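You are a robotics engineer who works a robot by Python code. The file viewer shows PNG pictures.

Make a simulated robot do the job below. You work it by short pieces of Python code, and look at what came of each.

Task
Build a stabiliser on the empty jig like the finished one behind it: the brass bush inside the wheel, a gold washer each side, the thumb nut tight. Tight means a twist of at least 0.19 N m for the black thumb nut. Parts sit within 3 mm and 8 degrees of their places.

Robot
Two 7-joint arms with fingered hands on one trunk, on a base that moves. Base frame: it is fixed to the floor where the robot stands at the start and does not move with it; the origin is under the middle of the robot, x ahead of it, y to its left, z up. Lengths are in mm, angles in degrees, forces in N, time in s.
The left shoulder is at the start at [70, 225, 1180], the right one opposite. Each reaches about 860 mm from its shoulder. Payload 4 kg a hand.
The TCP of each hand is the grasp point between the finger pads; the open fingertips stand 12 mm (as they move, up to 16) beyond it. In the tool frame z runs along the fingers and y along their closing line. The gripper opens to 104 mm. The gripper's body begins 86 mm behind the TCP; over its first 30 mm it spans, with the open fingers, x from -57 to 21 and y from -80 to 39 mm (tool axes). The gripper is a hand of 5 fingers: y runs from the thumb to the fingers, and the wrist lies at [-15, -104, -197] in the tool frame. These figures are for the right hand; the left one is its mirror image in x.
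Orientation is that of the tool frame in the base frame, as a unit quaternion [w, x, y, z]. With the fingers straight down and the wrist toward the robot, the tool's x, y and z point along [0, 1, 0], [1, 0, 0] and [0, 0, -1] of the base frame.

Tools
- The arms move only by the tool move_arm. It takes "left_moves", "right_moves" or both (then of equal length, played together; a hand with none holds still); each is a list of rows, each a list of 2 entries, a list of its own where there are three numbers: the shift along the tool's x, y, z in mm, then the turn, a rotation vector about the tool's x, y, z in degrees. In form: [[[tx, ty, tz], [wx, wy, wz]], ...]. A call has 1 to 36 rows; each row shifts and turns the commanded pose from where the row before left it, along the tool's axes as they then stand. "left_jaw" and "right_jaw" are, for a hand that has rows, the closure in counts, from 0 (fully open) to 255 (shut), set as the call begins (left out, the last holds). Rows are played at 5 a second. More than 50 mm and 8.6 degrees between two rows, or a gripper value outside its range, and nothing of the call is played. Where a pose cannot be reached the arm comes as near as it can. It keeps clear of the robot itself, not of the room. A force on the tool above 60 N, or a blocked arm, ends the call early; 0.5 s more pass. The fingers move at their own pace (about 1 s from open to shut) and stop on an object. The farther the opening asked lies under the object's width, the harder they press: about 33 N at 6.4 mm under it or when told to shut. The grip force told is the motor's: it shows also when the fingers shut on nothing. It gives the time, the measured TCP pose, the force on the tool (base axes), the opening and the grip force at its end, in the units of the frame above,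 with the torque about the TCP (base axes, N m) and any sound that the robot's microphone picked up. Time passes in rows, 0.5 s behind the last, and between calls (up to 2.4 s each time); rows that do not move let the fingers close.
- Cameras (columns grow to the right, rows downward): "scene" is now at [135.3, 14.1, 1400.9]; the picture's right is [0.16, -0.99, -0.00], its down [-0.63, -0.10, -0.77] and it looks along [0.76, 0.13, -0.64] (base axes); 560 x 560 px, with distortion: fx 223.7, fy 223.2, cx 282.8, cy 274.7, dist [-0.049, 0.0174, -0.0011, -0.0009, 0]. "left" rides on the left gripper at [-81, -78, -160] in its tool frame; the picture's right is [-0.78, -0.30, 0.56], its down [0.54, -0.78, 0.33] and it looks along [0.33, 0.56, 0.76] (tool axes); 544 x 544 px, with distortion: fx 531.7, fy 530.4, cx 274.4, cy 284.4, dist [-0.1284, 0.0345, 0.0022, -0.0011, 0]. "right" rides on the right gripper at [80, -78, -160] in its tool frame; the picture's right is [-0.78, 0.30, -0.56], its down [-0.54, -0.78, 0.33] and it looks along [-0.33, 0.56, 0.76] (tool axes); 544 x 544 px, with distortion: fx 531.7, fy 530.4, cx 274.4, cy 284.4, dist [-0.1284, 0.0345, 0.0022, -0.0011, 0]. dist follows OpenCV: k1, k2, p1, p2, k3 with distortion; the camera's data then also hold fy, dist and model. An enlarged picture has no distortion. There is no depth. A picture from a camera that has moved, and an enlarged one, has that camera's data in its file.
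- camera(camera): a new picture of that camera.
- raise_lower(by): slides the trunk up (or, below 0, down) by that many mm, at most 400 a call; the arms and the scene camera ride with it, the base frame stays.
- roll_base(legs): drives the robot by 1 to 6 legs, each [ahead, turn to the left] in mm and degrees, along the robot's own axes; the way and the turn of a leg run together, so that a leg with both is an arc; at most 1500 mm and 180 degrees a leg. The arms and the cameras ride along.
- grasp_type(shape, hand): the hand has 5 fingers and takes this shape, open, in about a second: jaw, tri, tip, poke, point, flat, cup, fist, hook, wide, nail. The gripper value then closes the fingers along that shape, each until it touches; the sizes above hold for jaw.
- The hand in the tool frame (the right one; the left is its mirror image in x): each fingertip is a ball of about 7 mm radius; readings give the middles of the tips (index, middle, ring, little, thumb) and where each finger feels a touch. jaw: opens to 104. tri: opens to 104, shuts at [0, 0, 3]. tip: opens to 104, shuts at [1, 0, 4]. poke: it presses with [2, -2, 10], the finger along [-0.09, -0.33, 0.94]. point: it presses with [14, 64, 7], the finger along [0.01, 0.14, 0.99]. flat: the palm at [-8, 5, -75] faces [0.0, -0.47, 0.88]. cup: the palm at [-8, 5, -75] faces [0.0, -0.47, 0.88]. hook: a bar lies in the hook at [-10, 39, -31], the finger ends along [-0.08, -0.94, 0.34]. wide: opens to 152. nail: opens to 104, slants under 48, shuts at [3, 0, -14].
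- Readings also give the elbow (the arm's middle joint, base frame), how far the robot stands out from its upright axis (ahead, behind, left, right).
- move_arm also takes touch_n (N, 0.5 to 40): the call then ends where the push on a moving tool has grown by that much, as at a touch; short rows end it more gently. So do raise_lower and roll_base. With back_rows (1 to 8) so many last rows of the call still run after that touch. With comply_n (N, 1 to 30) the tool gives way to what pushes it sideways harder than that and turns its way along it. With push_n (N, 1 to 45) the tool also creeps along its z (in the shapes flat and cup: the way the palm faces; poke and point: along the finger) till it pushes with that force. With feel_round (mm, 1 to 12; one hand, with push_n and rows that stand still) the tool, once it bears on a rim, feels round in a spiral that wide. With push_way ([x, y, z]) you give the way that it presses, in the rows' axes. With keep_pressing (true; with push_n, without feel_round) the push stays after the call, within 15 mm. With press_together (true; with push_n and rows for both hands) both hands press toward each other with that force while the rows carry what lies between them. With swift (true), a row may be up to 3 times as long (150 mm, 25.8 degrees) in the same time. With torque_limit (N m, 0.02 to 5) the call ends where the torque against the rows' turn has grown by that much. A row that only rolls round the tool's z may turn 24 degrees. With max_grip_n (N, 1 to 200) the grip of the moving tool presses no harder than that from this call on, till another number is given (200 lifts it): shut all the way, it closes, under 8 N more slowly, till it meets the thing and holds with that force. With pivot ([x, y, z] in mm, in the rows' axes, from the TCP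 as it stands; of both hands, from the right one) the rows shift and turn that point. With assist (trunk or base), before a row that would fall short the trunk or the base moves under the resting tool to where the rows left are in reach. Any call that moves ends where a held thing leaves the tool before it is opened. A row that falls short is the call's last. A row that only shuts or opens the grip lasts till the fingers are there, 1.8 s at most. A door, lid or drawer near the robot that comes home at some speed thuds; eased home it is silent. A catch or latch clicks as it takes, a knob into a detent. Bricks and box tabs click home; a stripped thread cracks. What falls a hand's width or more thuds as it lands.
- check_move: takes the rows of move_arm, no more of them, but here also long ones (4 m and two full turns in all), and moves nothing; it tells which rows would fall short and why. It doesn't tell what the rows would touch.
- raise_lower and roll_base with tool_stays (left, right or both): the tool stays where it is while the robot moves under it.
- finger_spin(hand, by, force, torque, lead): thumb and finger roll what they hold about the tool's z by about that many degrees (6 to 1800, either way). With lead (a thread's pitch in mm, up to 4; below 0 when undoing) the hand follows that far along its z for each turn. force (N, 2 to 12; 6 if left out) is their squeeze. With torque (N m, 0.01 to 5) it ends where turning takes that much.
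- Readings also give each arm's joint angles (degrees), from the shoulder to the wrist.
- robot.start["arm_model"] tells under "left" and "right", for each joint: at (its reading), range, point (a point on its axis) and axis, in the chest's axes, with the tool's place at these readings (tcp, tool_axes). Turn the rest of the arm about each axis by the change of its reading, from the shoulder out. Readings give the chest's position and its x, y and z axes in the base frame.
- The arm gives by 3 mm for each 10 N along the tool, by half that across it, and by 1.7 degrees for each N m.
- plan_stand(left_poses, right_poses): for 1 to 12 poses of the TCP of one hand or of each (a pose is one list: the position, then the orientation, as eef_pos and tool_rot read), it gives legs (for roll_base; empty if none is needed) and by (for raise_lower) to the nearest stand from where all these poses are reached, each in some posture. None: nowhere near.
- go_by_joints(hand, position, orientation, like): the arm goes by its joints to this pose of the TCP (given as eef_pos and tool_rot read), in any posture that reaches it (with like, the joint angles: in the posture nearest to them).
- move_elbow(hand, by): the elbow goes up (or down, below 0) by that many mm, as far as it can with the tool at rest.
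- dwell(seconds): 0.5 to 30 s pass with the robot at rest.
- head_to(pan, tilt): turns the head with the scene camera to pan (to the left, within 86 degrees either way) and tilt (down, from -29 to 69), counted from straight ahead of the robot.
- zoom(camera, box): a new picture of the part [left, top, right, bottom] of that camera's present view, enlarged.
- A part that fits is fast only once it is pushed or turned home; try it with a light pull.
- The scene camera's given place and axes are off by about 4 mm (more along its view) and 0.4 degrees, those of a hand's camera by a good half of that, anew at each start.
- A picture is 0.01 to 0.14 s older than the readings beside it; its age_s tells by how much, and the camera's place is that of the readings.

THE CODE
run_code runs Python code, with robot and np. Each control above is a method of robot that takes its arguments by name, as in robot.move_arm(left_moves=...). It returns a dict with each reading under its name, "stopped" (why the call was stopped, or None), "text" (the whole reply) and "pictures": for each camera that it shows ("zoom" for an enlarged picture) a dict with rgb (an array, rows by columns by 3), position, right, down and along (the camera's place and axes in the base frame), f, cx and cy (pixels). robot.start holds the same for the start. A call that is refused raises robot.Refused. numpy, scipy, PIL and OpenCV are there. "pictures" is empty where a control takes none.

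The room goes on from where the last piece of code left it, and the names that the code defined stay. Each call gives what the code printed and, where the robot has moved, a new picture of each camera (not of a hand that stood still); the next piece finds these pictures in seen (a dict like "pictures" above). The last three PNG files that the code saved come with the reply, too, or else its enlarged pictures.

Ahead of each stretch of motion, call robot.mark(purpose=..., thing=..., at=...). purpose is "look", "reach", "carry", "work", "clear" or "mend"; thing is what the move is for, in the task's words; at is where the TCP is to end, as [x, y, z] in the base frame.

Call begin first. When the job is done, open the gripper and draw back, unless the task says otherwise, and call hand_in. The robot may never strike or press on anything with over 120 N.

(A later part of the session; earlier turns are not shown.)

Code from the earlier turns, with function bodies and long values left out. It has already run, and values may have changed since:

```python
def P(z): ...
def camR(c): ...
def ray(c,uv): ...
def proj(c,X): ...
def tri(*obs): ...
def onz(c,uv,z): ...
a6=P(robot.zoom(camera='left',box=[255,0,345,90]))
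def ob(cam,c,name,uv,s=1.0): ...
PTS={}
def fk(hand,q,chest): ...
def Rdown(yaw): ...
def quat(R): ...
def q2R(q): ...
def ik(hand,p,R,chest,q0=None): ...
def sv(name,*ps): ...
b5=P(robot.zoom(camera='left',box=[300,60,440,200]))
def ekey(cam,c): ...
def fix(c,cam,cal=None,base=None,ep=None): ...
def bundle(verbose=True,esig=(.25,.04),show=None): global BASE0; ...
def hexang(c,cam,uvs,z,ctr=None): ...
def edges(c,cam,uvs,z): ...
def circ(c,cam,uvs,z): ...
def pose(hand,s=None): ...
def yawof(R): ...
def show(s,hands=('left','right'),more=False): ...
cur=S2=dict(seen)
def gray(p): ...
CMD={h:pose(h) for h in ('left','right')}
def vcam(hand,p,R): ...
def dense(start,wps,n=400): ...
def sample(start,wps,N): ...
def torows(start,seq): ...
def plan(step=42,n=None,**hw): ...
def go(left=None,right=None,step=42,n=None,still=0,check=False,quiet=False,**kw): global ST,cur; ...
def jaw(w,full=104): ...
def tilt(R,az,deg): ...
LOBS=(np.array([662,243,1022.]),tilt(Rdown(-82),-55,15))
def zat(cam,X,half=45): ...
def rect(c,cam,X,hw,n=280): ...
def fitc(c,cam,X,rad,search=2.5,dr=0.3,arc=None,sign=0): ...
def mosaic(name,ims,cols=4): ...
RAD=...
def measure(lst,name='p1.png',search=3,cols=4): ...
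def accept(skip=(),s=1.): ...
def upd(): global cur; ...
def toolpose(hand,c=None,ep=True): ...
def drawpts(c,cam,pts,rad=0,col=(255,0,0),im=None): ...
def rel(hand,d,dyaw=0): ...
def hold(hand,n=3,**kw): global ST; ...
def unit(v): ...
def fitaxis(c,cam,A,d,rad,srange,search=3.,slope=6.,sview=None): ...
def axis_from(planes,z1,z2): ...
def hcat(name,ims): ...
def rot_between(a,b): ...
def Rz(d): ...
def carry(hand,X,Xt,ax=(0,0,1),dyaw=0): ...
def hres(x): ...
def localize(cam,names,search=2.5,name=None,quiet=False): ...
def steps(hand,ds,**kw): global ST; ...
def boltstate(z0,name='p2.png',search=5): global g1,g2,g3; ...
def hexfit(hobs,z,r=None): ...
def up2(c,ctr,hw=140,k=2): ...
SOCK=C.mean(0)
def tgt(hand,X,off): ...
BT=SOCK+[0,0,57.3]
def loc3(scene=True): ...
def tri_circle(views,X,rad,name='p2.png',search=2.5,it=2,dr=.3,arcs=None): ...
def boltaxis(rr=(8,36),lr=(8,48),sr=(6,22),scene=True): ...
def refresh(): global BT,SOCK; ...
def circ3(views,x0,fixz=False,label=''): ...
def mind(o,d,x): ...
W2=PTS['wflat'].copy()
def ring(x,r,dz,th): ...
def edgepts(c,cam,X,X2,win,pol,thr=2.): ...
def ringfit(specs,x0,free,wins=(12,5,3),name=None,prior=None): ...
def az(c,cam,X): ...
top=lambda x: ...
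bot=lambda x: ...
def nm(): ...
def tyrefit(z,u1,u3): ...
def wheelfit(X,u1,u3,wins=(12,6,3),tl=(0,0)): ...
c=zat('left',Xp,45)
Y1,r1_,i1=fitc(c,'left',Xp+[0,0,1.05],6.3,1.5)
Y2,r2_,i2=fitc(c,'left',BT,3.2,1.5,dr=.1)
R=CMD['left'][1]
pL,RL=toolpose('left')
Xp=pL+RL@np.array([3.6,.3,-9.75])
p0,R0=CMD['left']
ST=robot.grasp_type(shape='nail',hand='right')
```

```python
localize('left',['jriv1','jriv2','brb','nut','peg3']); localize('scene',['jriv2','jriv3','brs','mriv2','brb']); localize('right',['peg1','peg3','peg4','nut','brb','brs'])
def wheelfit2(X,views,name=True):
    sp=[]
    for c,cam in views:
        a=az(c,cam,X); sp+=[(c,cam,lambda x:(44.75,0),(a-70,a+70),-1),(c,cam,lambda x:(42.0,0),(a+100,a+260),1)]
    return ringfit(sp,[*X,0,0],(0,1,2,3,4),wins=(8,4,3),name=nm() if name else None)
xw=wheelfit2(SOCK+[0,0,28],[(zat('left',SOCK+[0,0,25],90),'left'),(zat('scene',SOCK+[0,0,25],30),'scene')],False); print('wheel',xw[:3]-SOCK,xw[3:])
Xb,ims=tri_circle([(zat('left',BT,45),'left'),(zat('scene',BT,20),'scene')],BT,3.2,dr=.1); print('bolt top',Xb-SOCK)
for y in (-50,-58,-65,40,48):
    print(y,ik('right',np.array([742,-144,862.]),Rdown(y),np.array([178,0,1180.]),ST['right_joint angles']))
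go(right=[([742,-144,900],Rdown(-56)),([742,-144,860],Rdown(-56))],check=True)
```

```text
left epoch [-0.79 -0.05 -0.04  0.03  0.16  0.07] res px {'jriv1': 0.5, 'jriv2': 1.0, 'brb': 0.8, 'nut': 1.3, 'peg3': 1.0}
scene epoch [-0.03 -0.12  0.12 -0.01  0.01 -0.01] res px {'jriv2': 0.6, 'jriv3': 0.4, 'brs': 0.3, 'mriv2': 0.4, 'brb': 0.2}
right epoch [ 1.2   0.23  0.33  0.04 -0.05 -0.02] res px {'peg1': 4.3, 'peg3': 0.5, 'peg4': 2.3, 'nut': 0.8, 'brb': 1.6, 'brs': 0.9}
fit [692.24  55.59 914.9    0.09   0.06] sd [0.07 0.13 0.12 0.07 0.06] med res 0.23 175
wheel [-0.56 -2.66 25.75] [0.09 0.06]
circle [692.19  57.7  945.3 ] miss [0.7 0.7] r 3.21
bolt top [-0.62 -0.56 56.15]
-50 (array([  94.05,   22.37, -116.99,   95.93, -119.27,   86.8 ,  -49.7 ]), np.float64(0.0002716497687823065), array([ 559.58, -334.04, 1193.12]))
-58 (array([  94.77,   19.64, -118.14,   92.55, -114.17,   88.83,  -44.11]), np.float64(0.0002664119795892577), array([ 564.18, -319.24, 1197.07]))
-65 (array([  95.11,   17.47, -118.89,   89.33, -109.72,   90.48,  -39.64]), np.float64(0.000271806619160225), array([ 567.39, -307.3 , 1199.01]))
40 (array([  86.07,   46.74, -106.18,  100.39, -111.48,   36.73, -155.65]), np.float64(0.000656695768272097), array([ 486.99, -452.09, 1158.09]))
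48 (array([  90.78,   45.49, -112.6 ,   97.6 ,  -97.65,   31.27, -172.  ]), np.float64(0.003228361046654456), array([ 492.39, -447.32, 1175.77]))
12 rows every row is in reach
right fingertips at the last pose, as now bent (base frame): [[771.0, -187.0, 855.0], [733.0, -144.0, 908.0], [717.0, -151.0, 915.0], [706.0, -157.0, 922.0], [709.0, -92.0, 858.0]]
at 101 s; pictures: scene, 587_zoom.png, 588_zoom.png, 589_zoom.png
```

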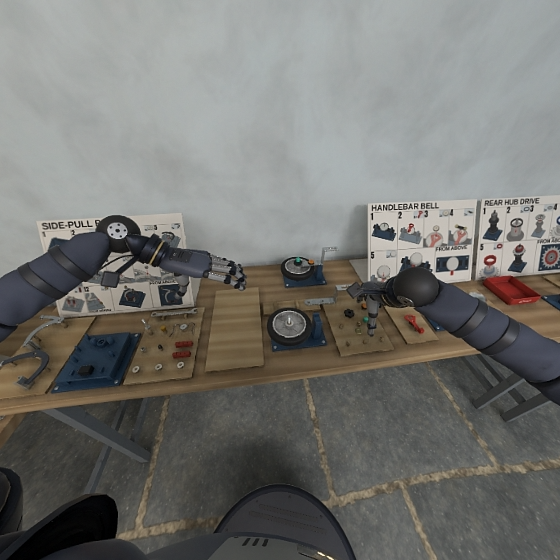

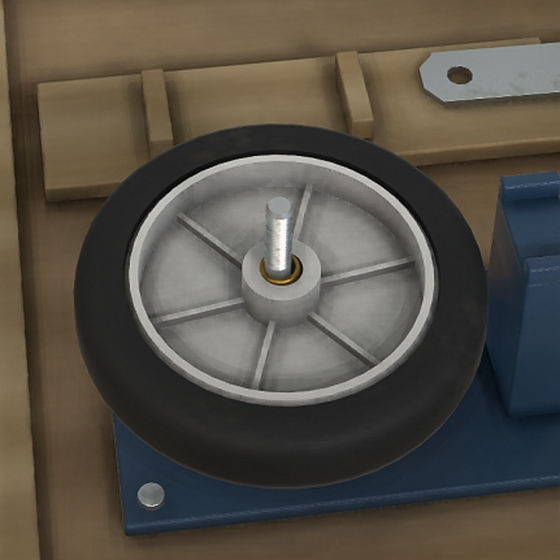

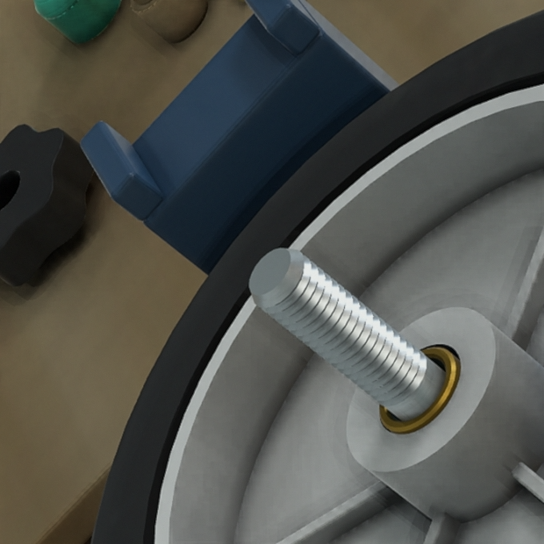

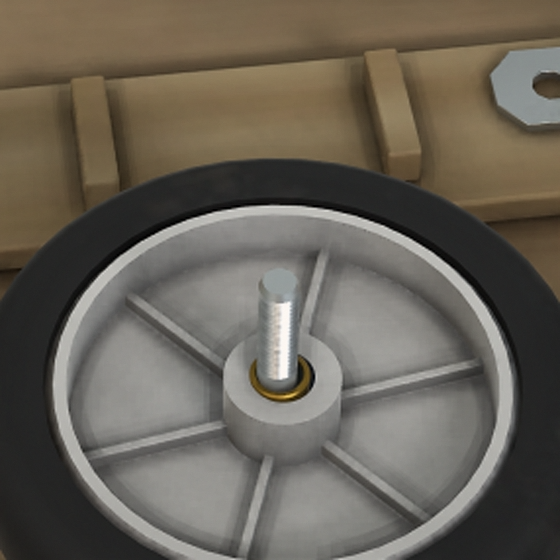

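```python
def zat(cam,X,half=45):
    c=cur[cam]; u,v=proj(fix(c,cam),X); W=c['rgb'].shape[1]
    u=int(round(np.clip(u,half,W-half))); v=int(round(np.clip(v,half,W-half)))
    z=dict(P(robot.zoom(camera=cam,box=[u-half,v-half,u+half,v+half])))
    for k in ('position','right','down','along'): z[k]=c[k]
    return z
upd(); k1=zat('left',SOCK+[0,0,25],100)
localize('left',['jriv1','jriv2','brb','nut','peg3']); localize('scene',['jriv2','jriv3','brs','mriv2','brb'])
k2=zat('left',SOCK+[0,0,25],100); print('diff',np.abs(gray(k1)-gray(k2)).mean(),np.percentile(np.abs(gray(k1)-gray(k2)),99.5))
xw=wheelfit2(SOCK+[0,0,28],[(k2,'left'),(zat('scene',SOCK+[0,0,25],30),'scene')]); print('wheel',xw[:3]-SOCK,xw[3:])
Xb,ims=tri_circle([(zat('left',BT,45),'left'),(zat('scene',BT,20),'scene')],BT,3.2,dr=.1); print('bolt top',Xb-SOCK)
Xh,ims=tri_circle([(zat('left',SOCK+[0,0,29],45),'left'),(zat('scene',SOCK+[0,0,29],20),'scene')],SOCK+[0,0,29],11.3); print('hub top',Xh-SOCK)
```

```text
left epoch [-0.81 -0.06 -0.03  0.03  0.16  0.07] res px {'jriv1': 0.5, 'jriv2': 1.1, 'brb': 0.8, 'nut': 1.3, 'peg3': 1.0}
scene epoch [-0.04 -0.12  0.13 -0.01  0.01 -0.01] res px {'jriv2': 0.6, 'jriv3': 0.4, 'brs': 0.3, 'mriv2': 0.4, 'brb': 0.2}
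diff 12.88676 125.0
fit [692.9   56.64 917.02   0.09  -0.07] sd [0.06 0.04 0.06 0.07 0.06] med res 0.35 302
wheel [ 0.1  -1.62 27.87] [ 0.09 -0.07]
circle [692.94  57.78 946.03] miss [0.16 0.16] r 3.21
bolt top [ 0.13 -0.48 56.88]
circle [693.04  56.64 917.92] miss [0.17 0.17] r 11.54
hub top [ 0.24 -1.62 28.77]
at 111 s; pictures: q014.png
```

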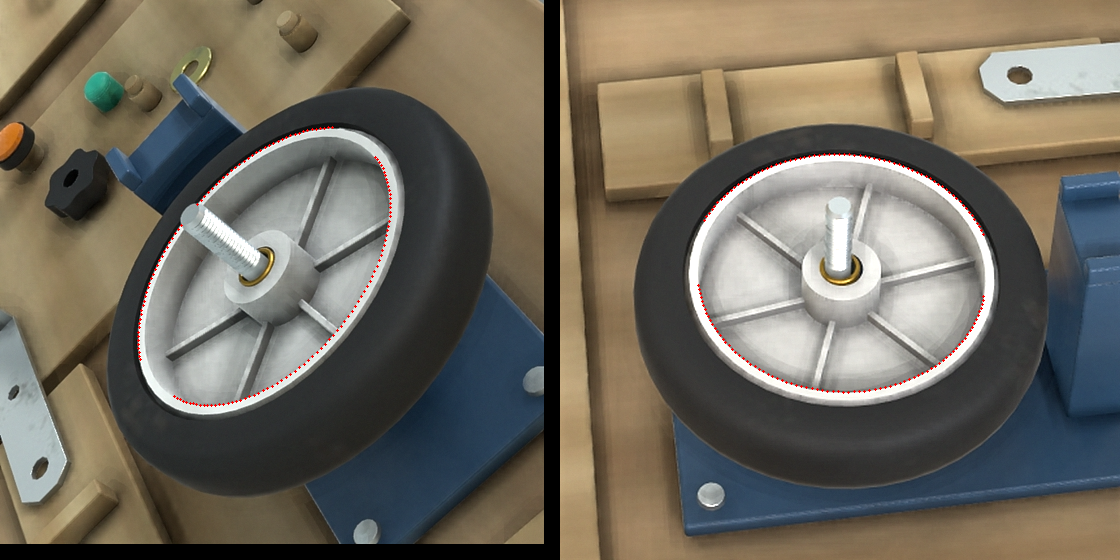

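```python
# model socket from the jig's geometry
def frame(a,b):
    e=unit(np.append((b-a)[:2],0)); return a,np.array([e,np.cross([0,0,1],e),[0,0,1]]).T
oj,Rj=frame(PTS['jriv2'],PTS['jriv3']); om,Rm=frame(PTS['mriv1'],PTS['mriv2'])
MS=om+Rm@Rj.T@(SOCK-oj); print('jig dir',np.degrees(np.arctan2(Rj[1,0],Rj[0,0])),'model dir',np.degrees(np.arctan2(Rm[1,0],Rm[0,0])),'MS',MS)
m1=zat('scene',MS+[0,0,35],30); 
sp=[]
for c,cam in ((b5,'left'),(a6,'left'),(m1,'scene')):
    a=az(c,cam,MS); sp+=[(P(c),cam,lambda x:(42.0,0),(a+100,a+260),1),(P(c),cam,lambda x:(44.75,0),(a+30,a+85),-1)]
xm=ringfit(sp,[*(MS+[0,0,28]),0,0],(0,1,2),wins=(8,4,3),name=nm()); print(xm[:3]-MS)
m2=zat('scene',MS+[12,-35,45],22)
X,ims=tri_circle([(b5,'left'),(m2,'scene')],MS+Rm@np.array([48,0,42.]),9.3,search=4); print('model reflector',Rm.T@(X-MS)); mosaic(nm(),ims,2)
sv(nm(),m2,zat('scene',MS+[0,0,45],12))
```

```text
jig dir -73.28298826941591 model dir -73.3995077666225 MS [952.97  62.92 888.73]
fit [953.78  63.31 916.49   0.     0.  ] sd [0.13 0.03 0.11] med res 0.25 328
[ 0.8   0.39 27.76]
circle [966.69  17.08 930.89] miss [0.12 0.12] r 9.75
model reflector [47.85  0.05 42.17]
at 115 s; pictures: q015.png, q016.png, q017.png
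```

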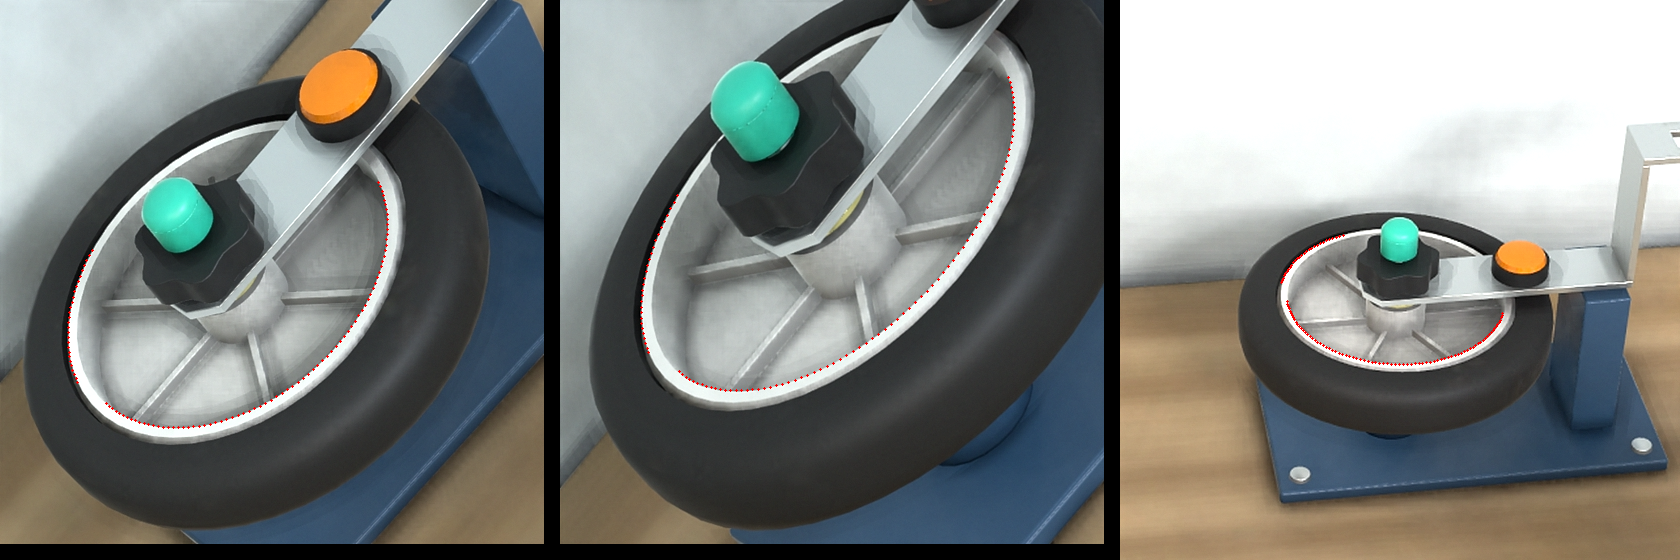

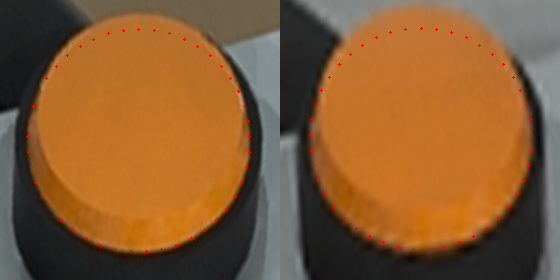

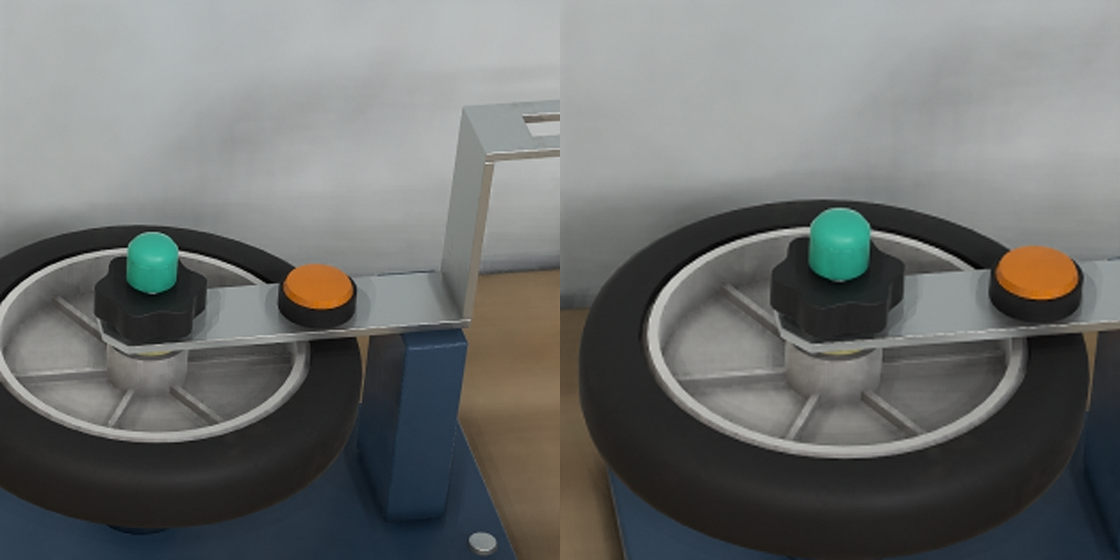

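```python
W2=PTS['wflat'].copy(); print(W2)
go(right=[([W2[0],W2[1],905],Rdown(-35)),([W2[0],W2[1],880],Rdown(-56))],right_jaw=jaw(32),still=1); show(ST,('right',),True)
upd(); localize('left',['jriv1','jriv2','brb']); p,R=toolpose('right'); print(p)
tips=p+np.array(ST['right_fingertips'])@R.T
sv(nm(),drawpts(zat('right',W2+[0,0,12],110),'right',tips[[0,4]],7),drawpts(zat('left',W2+[0,0,12],45),'left',tips[[0,4]],7),drawpts(zat('scene',W2+[0,0,12],25),'scene',tips[[0,4]],7))
```

```text
[ 742.18 -143.89  860.19]
t 119.8 stopped None
right [ 741.7 -142.   879.2] yaw -56.39 zaxis [-0.03  0.11] F [0.2, 0.5, 0.3] T [-0.02, -0.01, -0.02] w 32.4 gf 0.0
  > right joints allow a turn about the tool's z of: [250.0, -100.0]
t 119.8 stopped None
right [ 741.7 -142.   879.2] yaw -56.39 zaxis [-0.03  0.11] F [0.2, 0.5, 0.3] T [-0.02, -0.01, -0.02] w 32.4 gf 0.0
  tips [[0.9, 22.7, -13.8], [-9.1, -4.4, -48.7], [-24.6, -6.2, -56.0], [-36.8, -8.0, -61.6], [2.0, -23.8, -15.6]] q [73.6, 24.8, -86.2, 94.4, -136.2, 108.5, -59.2] elbow [542.3, -343.8, 1093.5]
  > right joints allow a turn about the tool's z of: [250.0, -100.0]
left epoch [-1.2   0.02 -0.03  0.02  0.09  0.02] res px {'jriv1': 0.4, 'jriv2': 1.1, 'brb': 1.8}
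[ 741.73 -142.35  877.74]
at 120 s; pictures: scene, right, q018.png
```

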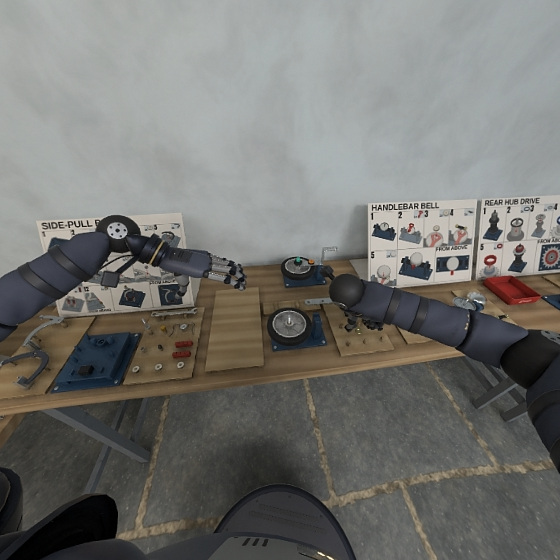

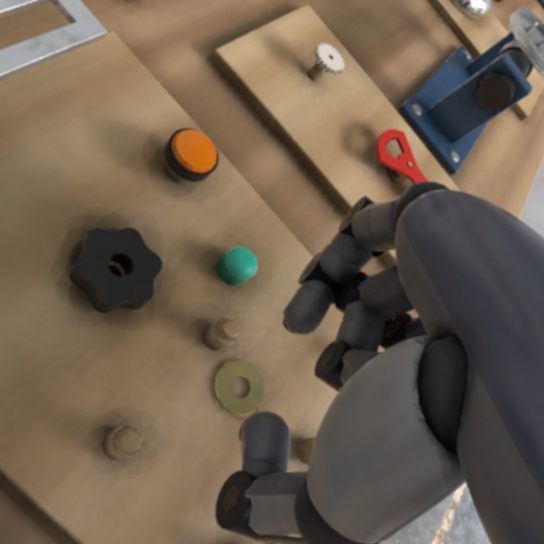

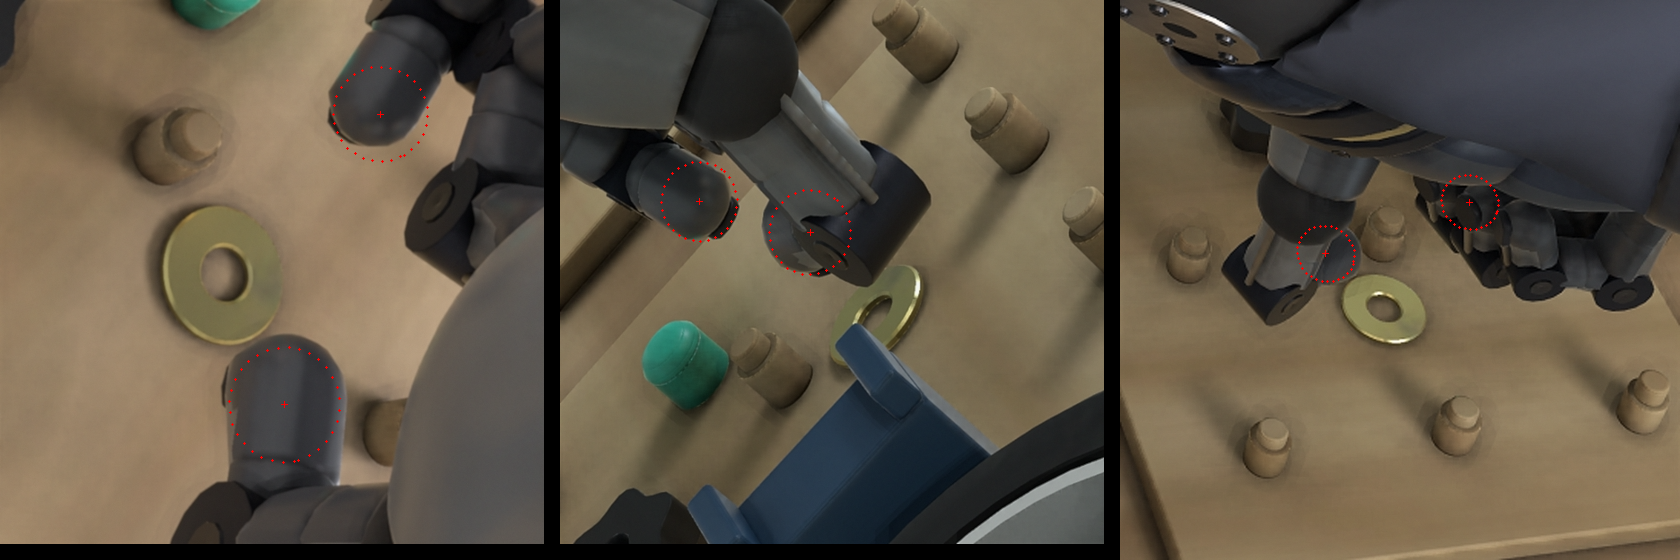

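```python
localize('right',['nut','peg1','peg2','wflat']); p,R=toolpose('right'); print(p,yawof(R))
Y,rr,im=fitc(zat('right',W2,45),'right',W2,4.7,1.5); print(Y-W2,rr)
d=tgt('right',W2,(2.0,0.8,0)); print(d)
zs=p[2]-857.5
steps('right',[[d[0]*.7,d[1]*.7,-zs*.4],[d[0]*.3,d[1]*.3,-zs*.4],[0,0,-zs*.2],[0,0,-1.5],[0,0,-1.5],[0,0,-1.5],[0,0,-1.5],[0,0,-1.5],[0,0,-1.5]],touch_n=2.5); print(ST['right_fingertips'])
upd(); localize('right',['nut','peg1','peg2']); p,R=toolpose('right'); print(p, 'washer in tool',R.T@(W2-p))
sv(nm(),zat('right',W2+[0,0,4],110),zat('left',W2+[0,0,6],45),zat('scene',W2+[0,0,6],25))
```

```text
right epoch [ 1.27  0.4  -0.79  0.02 -0.04  0.03] res px {'nut': 10.1, 'peg1': 1.8, 'peg2': 15.7, 'wflat': 9.5}
[ 740.6  -142.63  878.98] -56.245575001973016
[ 0.55 -0.24  0.  ] 4.352133747570374
[ -0.53  -1.7  -18.79]
t 122.6 stopped stopped in row 9 (right hand): the force on the tool changed by as much as was asked; the commanded pose now lies on the row's line, as far along as the tool got
right [ 739.9 -144.   851.2] yaw -56.17 zaxis [-0.07  0.22] F [0.8, -0.8, 1.6] T [-0.02, 0.01, 0.0] w 32.5 gf 0.1
  > right_touch: [[6.0, 19.5, -7.0], -, -, -, -]
  > right joints allow a turn about the tool's z of: [250.0, -100.0]
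  > stopped in row 9 (right hand): the force on the tool changed by as much as was asked; the commanded pose now lies on the row's line, as far along as the tool got
[[0.9, 22.7, -13.8], [-9.1, -4.4, -48.7], [-24.6, -6.2, -56.0], [-36.8, -8.0, -61.6], [2.0, -23.8, -15.6]]
right epoch [-0.13  1.05  0.05  0.05 -0.02 -0.11] res px {'nut': 2.5, 'peg1': 4.3, 'peg2': 4.7}
[ 739.99 -143.25  851.07] washer in tool [ 1.48  1.73 -9.12]
at 123 s; pictures: scene, right, q019.png
```

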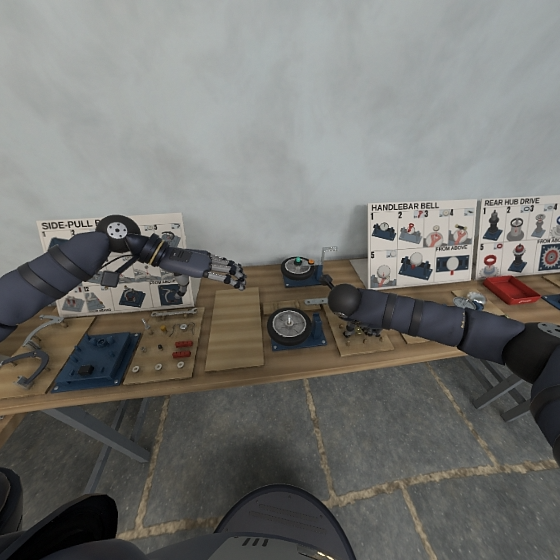

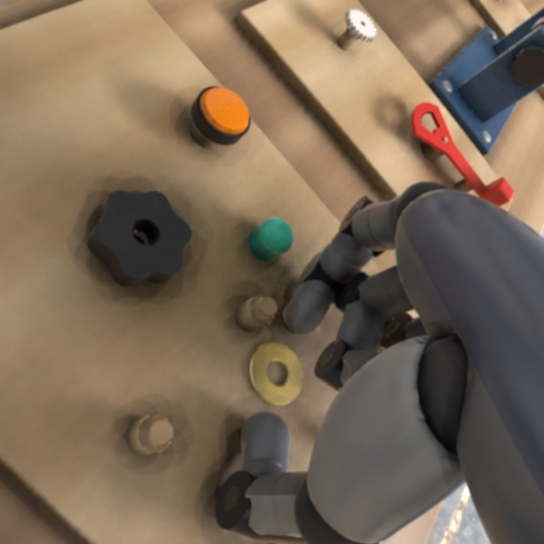

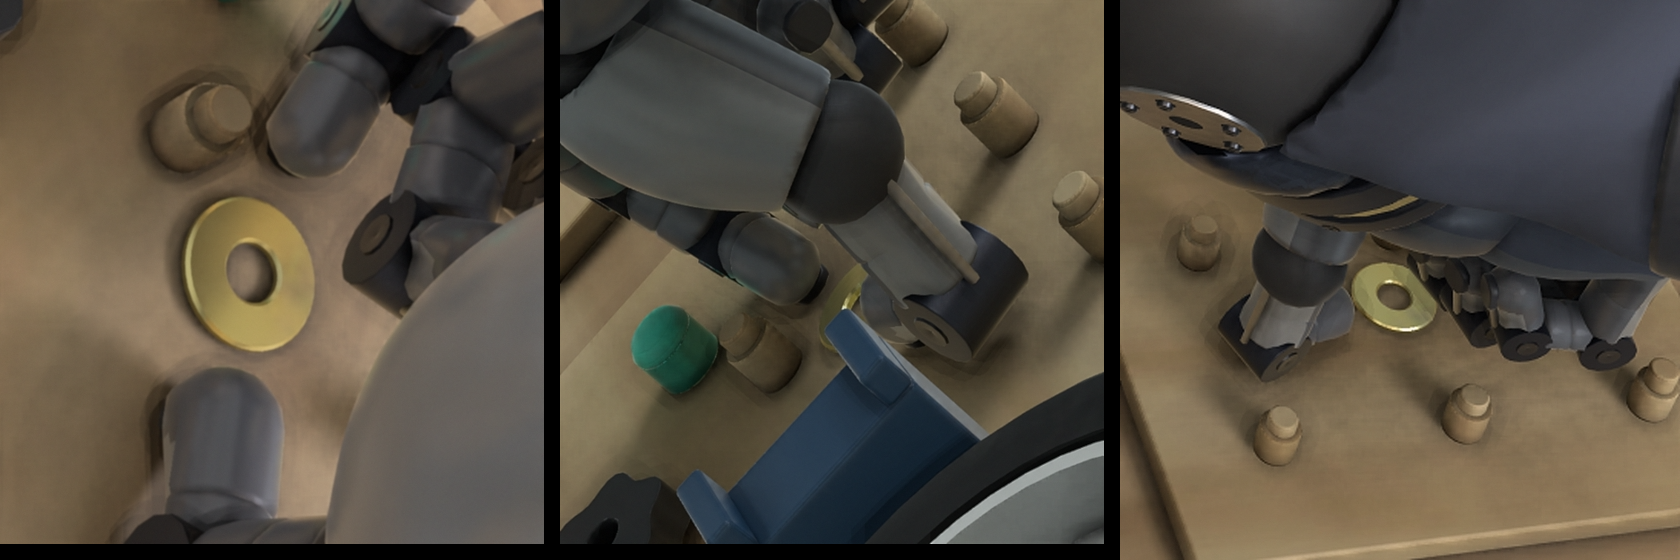

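```python
hold('right',2,push_n=3)
hold('right',7,right_jaw=255,max_grip_n=5,push_n=3); print(ST['right_fingertips'])
upd(); sv(nm(),zat('right',W2+[0,0,4],80),zat('left',W2+[0,0,6],45),zat('scene',W2+[0,0,6],20))
```

```text
t 123.2 stopped None
right [ 740.  -144.1  851.6] yaw -56.17 zaxis [-0.07  0.22] F [-0.5, -0.4, 2.9] T [-0.02, -0.06, -0.01] w 31.9 gf 0.0
  > left_mean force: [-0.1, -0.26, 0.12]
  > right_mean force: [0.19, -0.43, 2.0]
  > right_touch: [[6.7, 19.1, -5.7], -, -, -, -]
  > right joints allow a turn about the tool's z of: [250.0, -100.0]
t 126.0 stopped None
right [ 739.6 -144.1  851.4] yaw -56.17 zaxis [-0.07  0.22] F [-1.0, 0.7, 2.3] T [0.02, -0.03, -0.01] w 15.2 gf 4.6
  > left_mean force: [0.05, -0.11, -0.17]
  > right_mean force: [-0.5, 0.42, 3.21]
  > right_touch: [[2.8, 10.1, -7.1], -, -, -, [3.8, -11.2, -7.3]]
  > right joints allow a turn about the tool's z of: [250.0, -100.0]
[[3.0, 14.5, -12.8], [-9.0, -3.2, -56.7], [-24.8, -6.4, -64.5], [-36.9, -6.3, -68.8], [3.5, -17.7, -13.9]]
at 126 s; pictures: scene, right, q020.png
```

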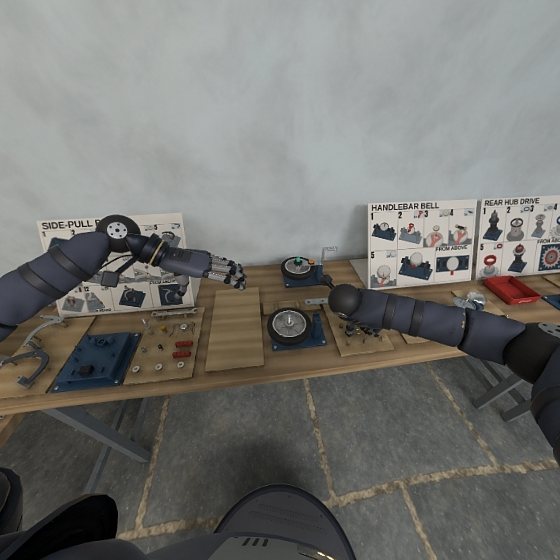

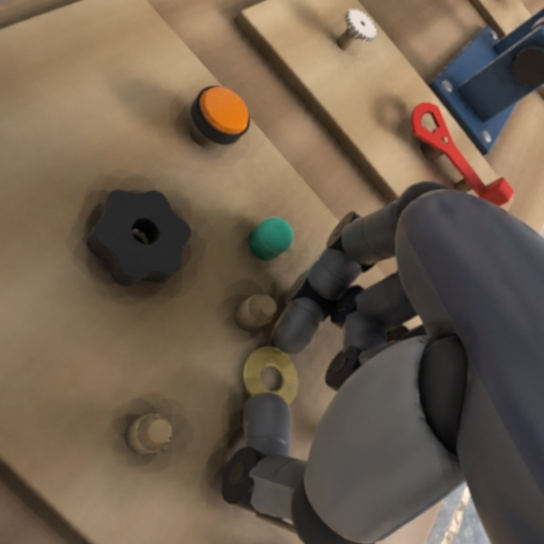

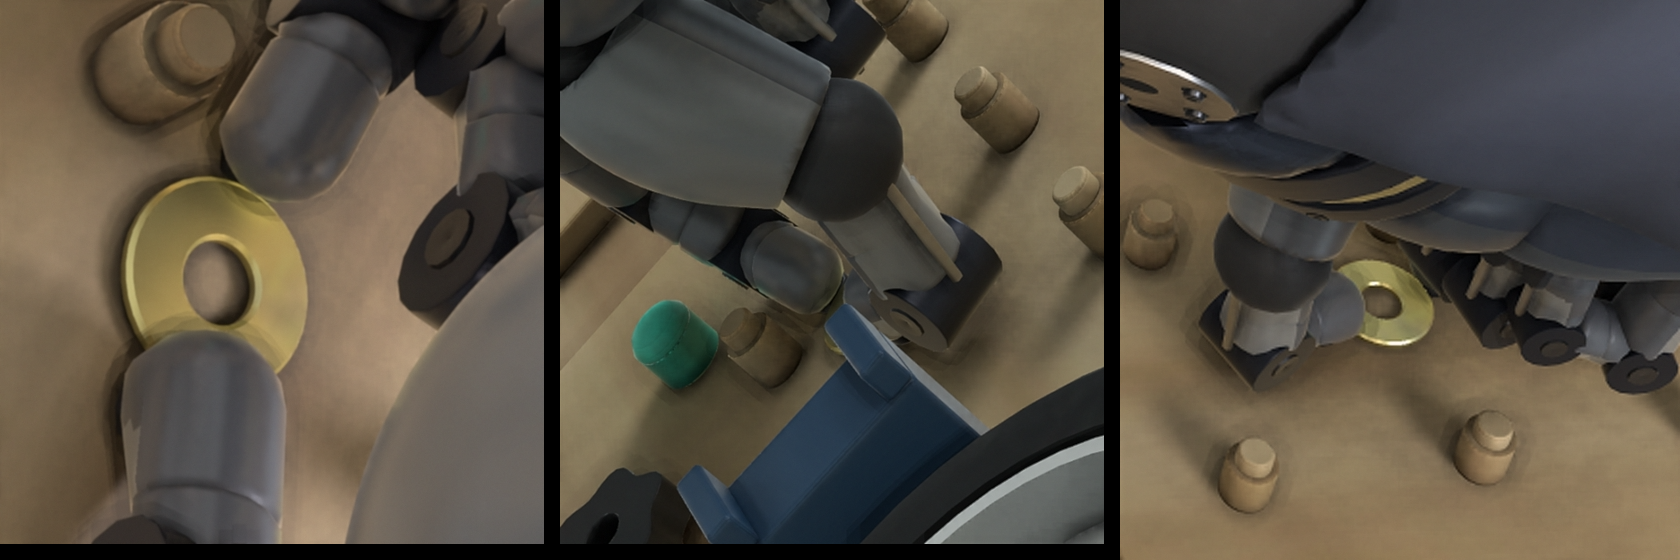

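```python
CMD['right']=(np.array([739.9,-143.6,850.3]),CMD['right'][1])
robot.mark(purpose='carry',thing='gold washer',at=[690,57,915])
steps('right',[[0,0,8]]*4); print(ST['right_fingertips'])
upd(); localize('right',['nut','peg1','peg2'],search=3); localize('scene',['jriv2','jriv3','peg3','peg4']); p,R=toolpose('right'); Xw=p+R@np.array([3,-.5,-8.5])
k1=zat('right',Xw,60);k2=zat('left',Xw,45);k3=zat('scene',Xw,20); sv(nm(),k1,k2,k3)
```

```text
t 127.2 stopped None
right [ 739.4 -144.3  884. ] yaw -56.17 zaxis [-0.07  0.22] F [0.1, -0.3, -0.1] T [-0.02, -0.02, -0.01] w 15.8 gf 3.6
  > right_touch: [[0.1, 9.7, -7.6], -, -, -, [4.1, -12.2, -8.2]]
  > right joints allow a turn about the tool's z of: [250.0, -100.0]
[[3.4, 14.3, -14.5], [-9.8, -4.6, -54.0], [-24.8, -6.4, -62.2], [-36.1, -7.8, -67.0], [3.3, -17.2, -14.8]]
right epoch [0.12 0.49 0.73 0.01 0.01 0.02] res px {'nut': 1.1, 'peg1': 9.2, 'peg2': 3.8}
scene epoch [-0.11 -0.18  0.13 -0.02  0.02  0.01] res px {'jriv2': 0.1, 'jriv3': 0.3, 'peg3': 0.2, 'peg4': 0.9}
at 127 s; pictures: scene, right, q021.png
```

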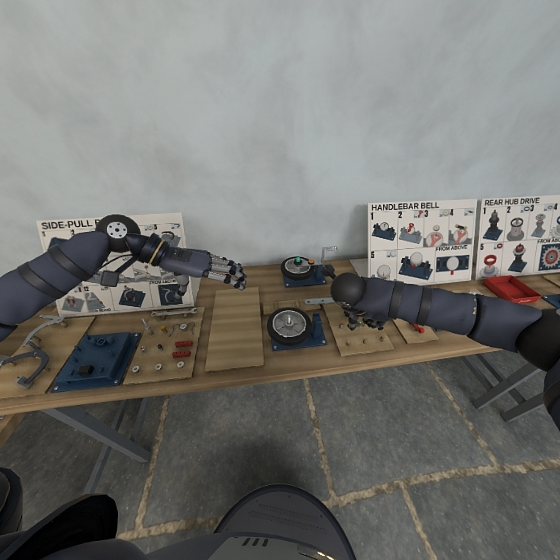

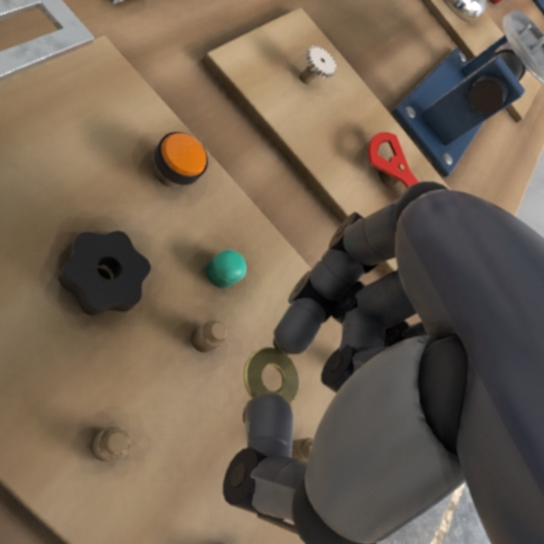

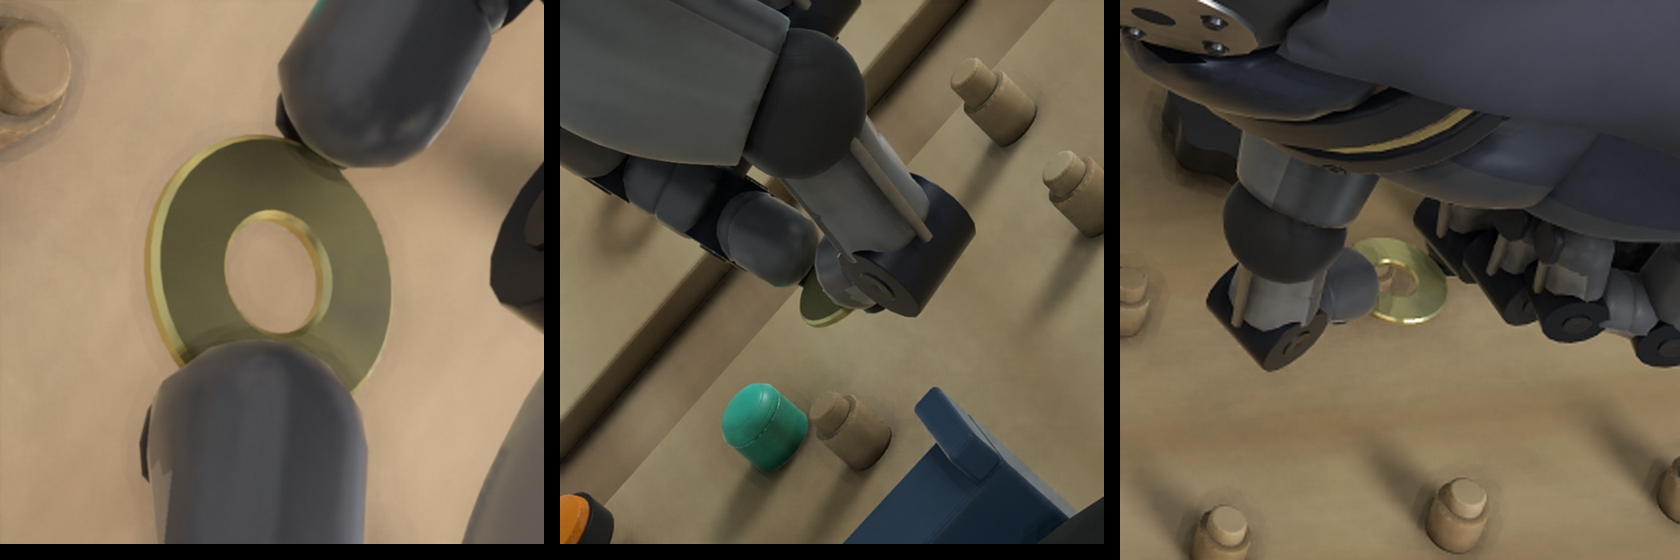

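```python
Y,rr,im=fitc(k1,'right',Xw,4.7,3); print('washer in tool',R.T@(Y-p)); off=R.T@(Y-p)
BT2=Xb.copy(); RT=Rdown(15); Tp=BT2+[0,0,6]-RT@off; p0,R0=CMD['right']
go(right=[(p0+[-2,8,42],Rdown(-45)),([720,-60,958],Rdown(-12)),(Tp+[2,-10,12],RT),(Tp,RT)],step=34,still=2); print(ST['right_fingertips'])
def loc3(scene=True):
    upd(); localize('right',['mriv1','brb']); localize('left',['jriv1','jriv2','brb','nut'])
    if scene: localize('scene',['jriv2','jriv3','brb'])
upd(); localize('left',['jriv1','jriv2','brb','nut']); h1=zat('right',BT2+[0,0,2],60); h2=zat('left',BT2+[0,0,2],45); sv(nm(),h1,h2)
```

```text
washer in tool [ 2.52 -0.4  -8.5 ]
t 130.2 stopped None
right [693.4  53.8 945.6] yaw 14.70 zaxis [-0.18  0.14] F [0.1, -0.1, -0.4] T [-0.01, -0.02, 0.0] w 15.8 gf 3.4
  > left_mean force: [0.11, -0.25, 0.22]
  > right_mean force: [0.37, 0.11, -0.12]
  > right_touch: [[0.1, 9.7, -7.1], -, -, -, [3.5, -11.9, -7.7]]
  > right joints allow a turn about the tool's z of: [90.0, -50.0]
[[3.4, 13.8, -13.5], [-9.8, -4.6, -54.0], [-24.8, -6.4, -62.2], [-36.1, -7.8, -67.0], [3.3, -17.2, -14.8]]
left epoch [-1.3   0.11 -0.14  0.01  0.08  0.01] res px {'jriv1': 0.5, 'jriv2': 0.9, 'brb': 2.5, 'nut': 1.1}
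at 130 s; pictures: scene, right, q022.png
```

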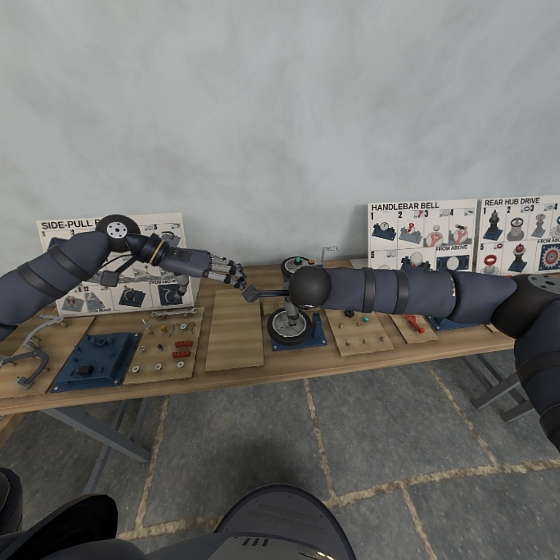

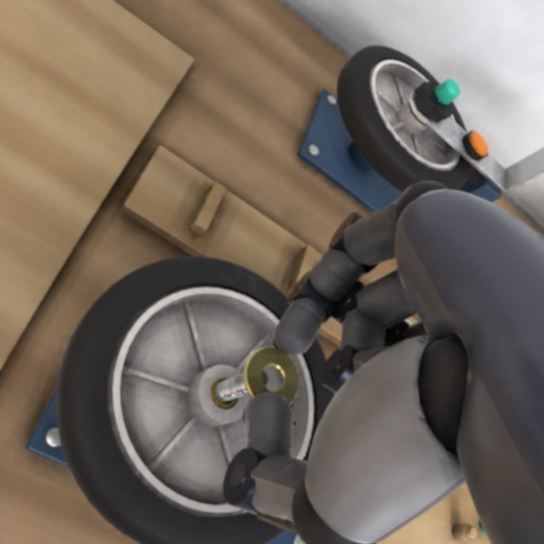

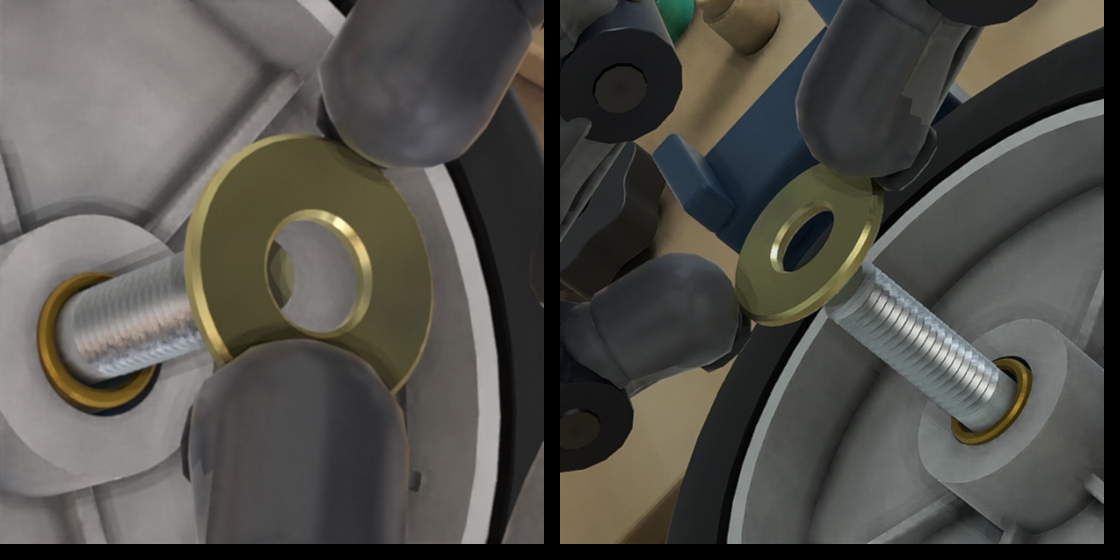

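```python
PTS['hubtop']=Xh.copy(); RAD['hubtop']=11.5
localize('right',['hubtop','mriv1'],search=3)
def boltrel(rr=(33,45),lr=(33,52),name=None):
    pl=[];ims=[]
    for cam,r_ in (('right',rr),('left',lr)):
        c=zat(cam,SOCK+[0,0,45],55 if cam=='right' else 45)
        a,im=fitaxis(c,cam,np.array([*BT2[:2],SOCK[2]]),[0,0,1],3.9,[r_],sview=(22,75),search=1.5,slope=1); pl.append(a); ims.append(im)
    if name: hcat(name,ims)
    return axis_from(pl,SOCK[2]+30,BT[2])
A=boltrel(name=nm())
Xa,ims=tri_circle([(h1,'right'),(h2,'left')],BT2+[0,0,7],4.7,search=3); Xo,ims2=tri_circle([(h1,'right'),(h2,'left')],Xa,10.7); mosaic(nm(),ims+ims2)
print(Xa-A[1],Xo-A[1])
```

```text
right epoch [-0.3  -0.05  0.73  0.05 -0.   -0.02] res px {'hubtop': 1.0, 'mriv1': 2.0}
right offset -0.07 slope 0.00 rad 4.00 n [ 0.5   0.87 -0.  ]
left offset -0.03 slope 0.00 rad 3.96 n [ 0.9   0.44 -0.  ]
axis [692.95  57.69 919.15] [692.95  57.69 946.45] tilt xy [ 0. -0.]
circle [692.15  56.46 953.5 ] miss [0.09 0.09] r 4.31
circle [691.9   56.75 954.07] miss [0.08 0.08] r 10.49
[-0.8  -1.23  7.05] [-1.05 -0.95  7.62]
at 130 s; pictures: q023.png, q024.png
```

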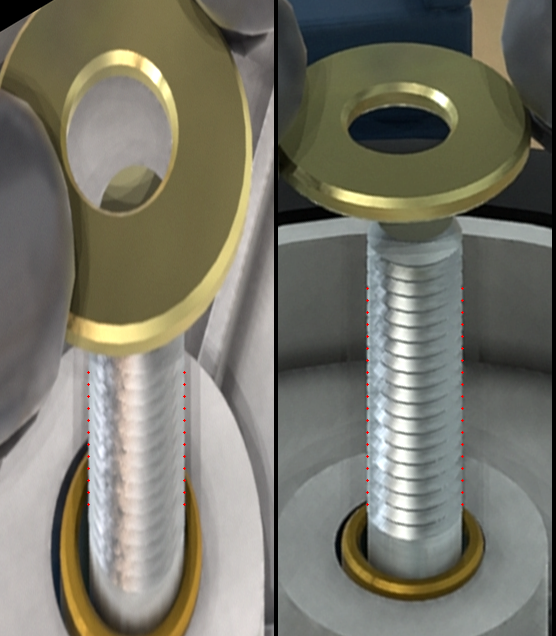

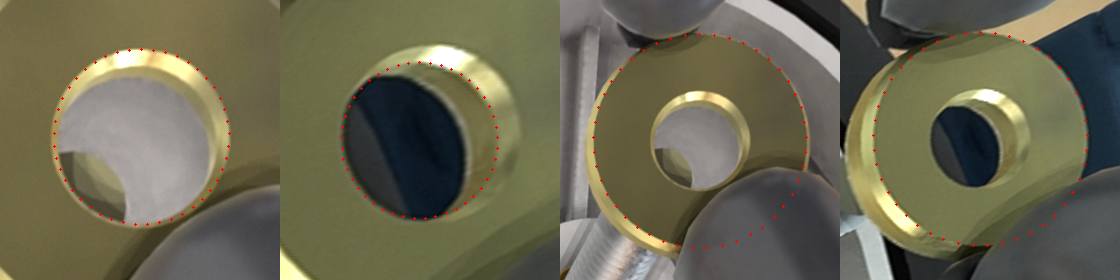

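```python
steps('right',[[.7,.8,-1.5],[.25,.25,-1.8],[0,0,-1.7],[0,0,-1.5],[0,0,-2],[0,0,-3]]+[[0,0,-4.5]]*4+[[0,0,-1.5]],touch_n=2)
upd(); p,R=pose('right'); sv(nm(),zat('right',p+[0,0,8],80),zat('left',p+[0,0,10],50))
```

```text
t 132.8 stopped None
right [696.1  56.  914.5] yaw 14.70 zaxis [-0.18  0.14] F [-0.6, 0.1, -0.9] T [-0.02, 0.03, -0.01] w 15.8 gf 2.6
  > right_touch: [[0.4, 9.2, -8.2], -, -, -, [2.7, -12.9, -8.2]]
  > right joints allow a turn about the tool's z of: [80.0, -50.0]
at 133 s; pictures: scene, right, q025.png
```

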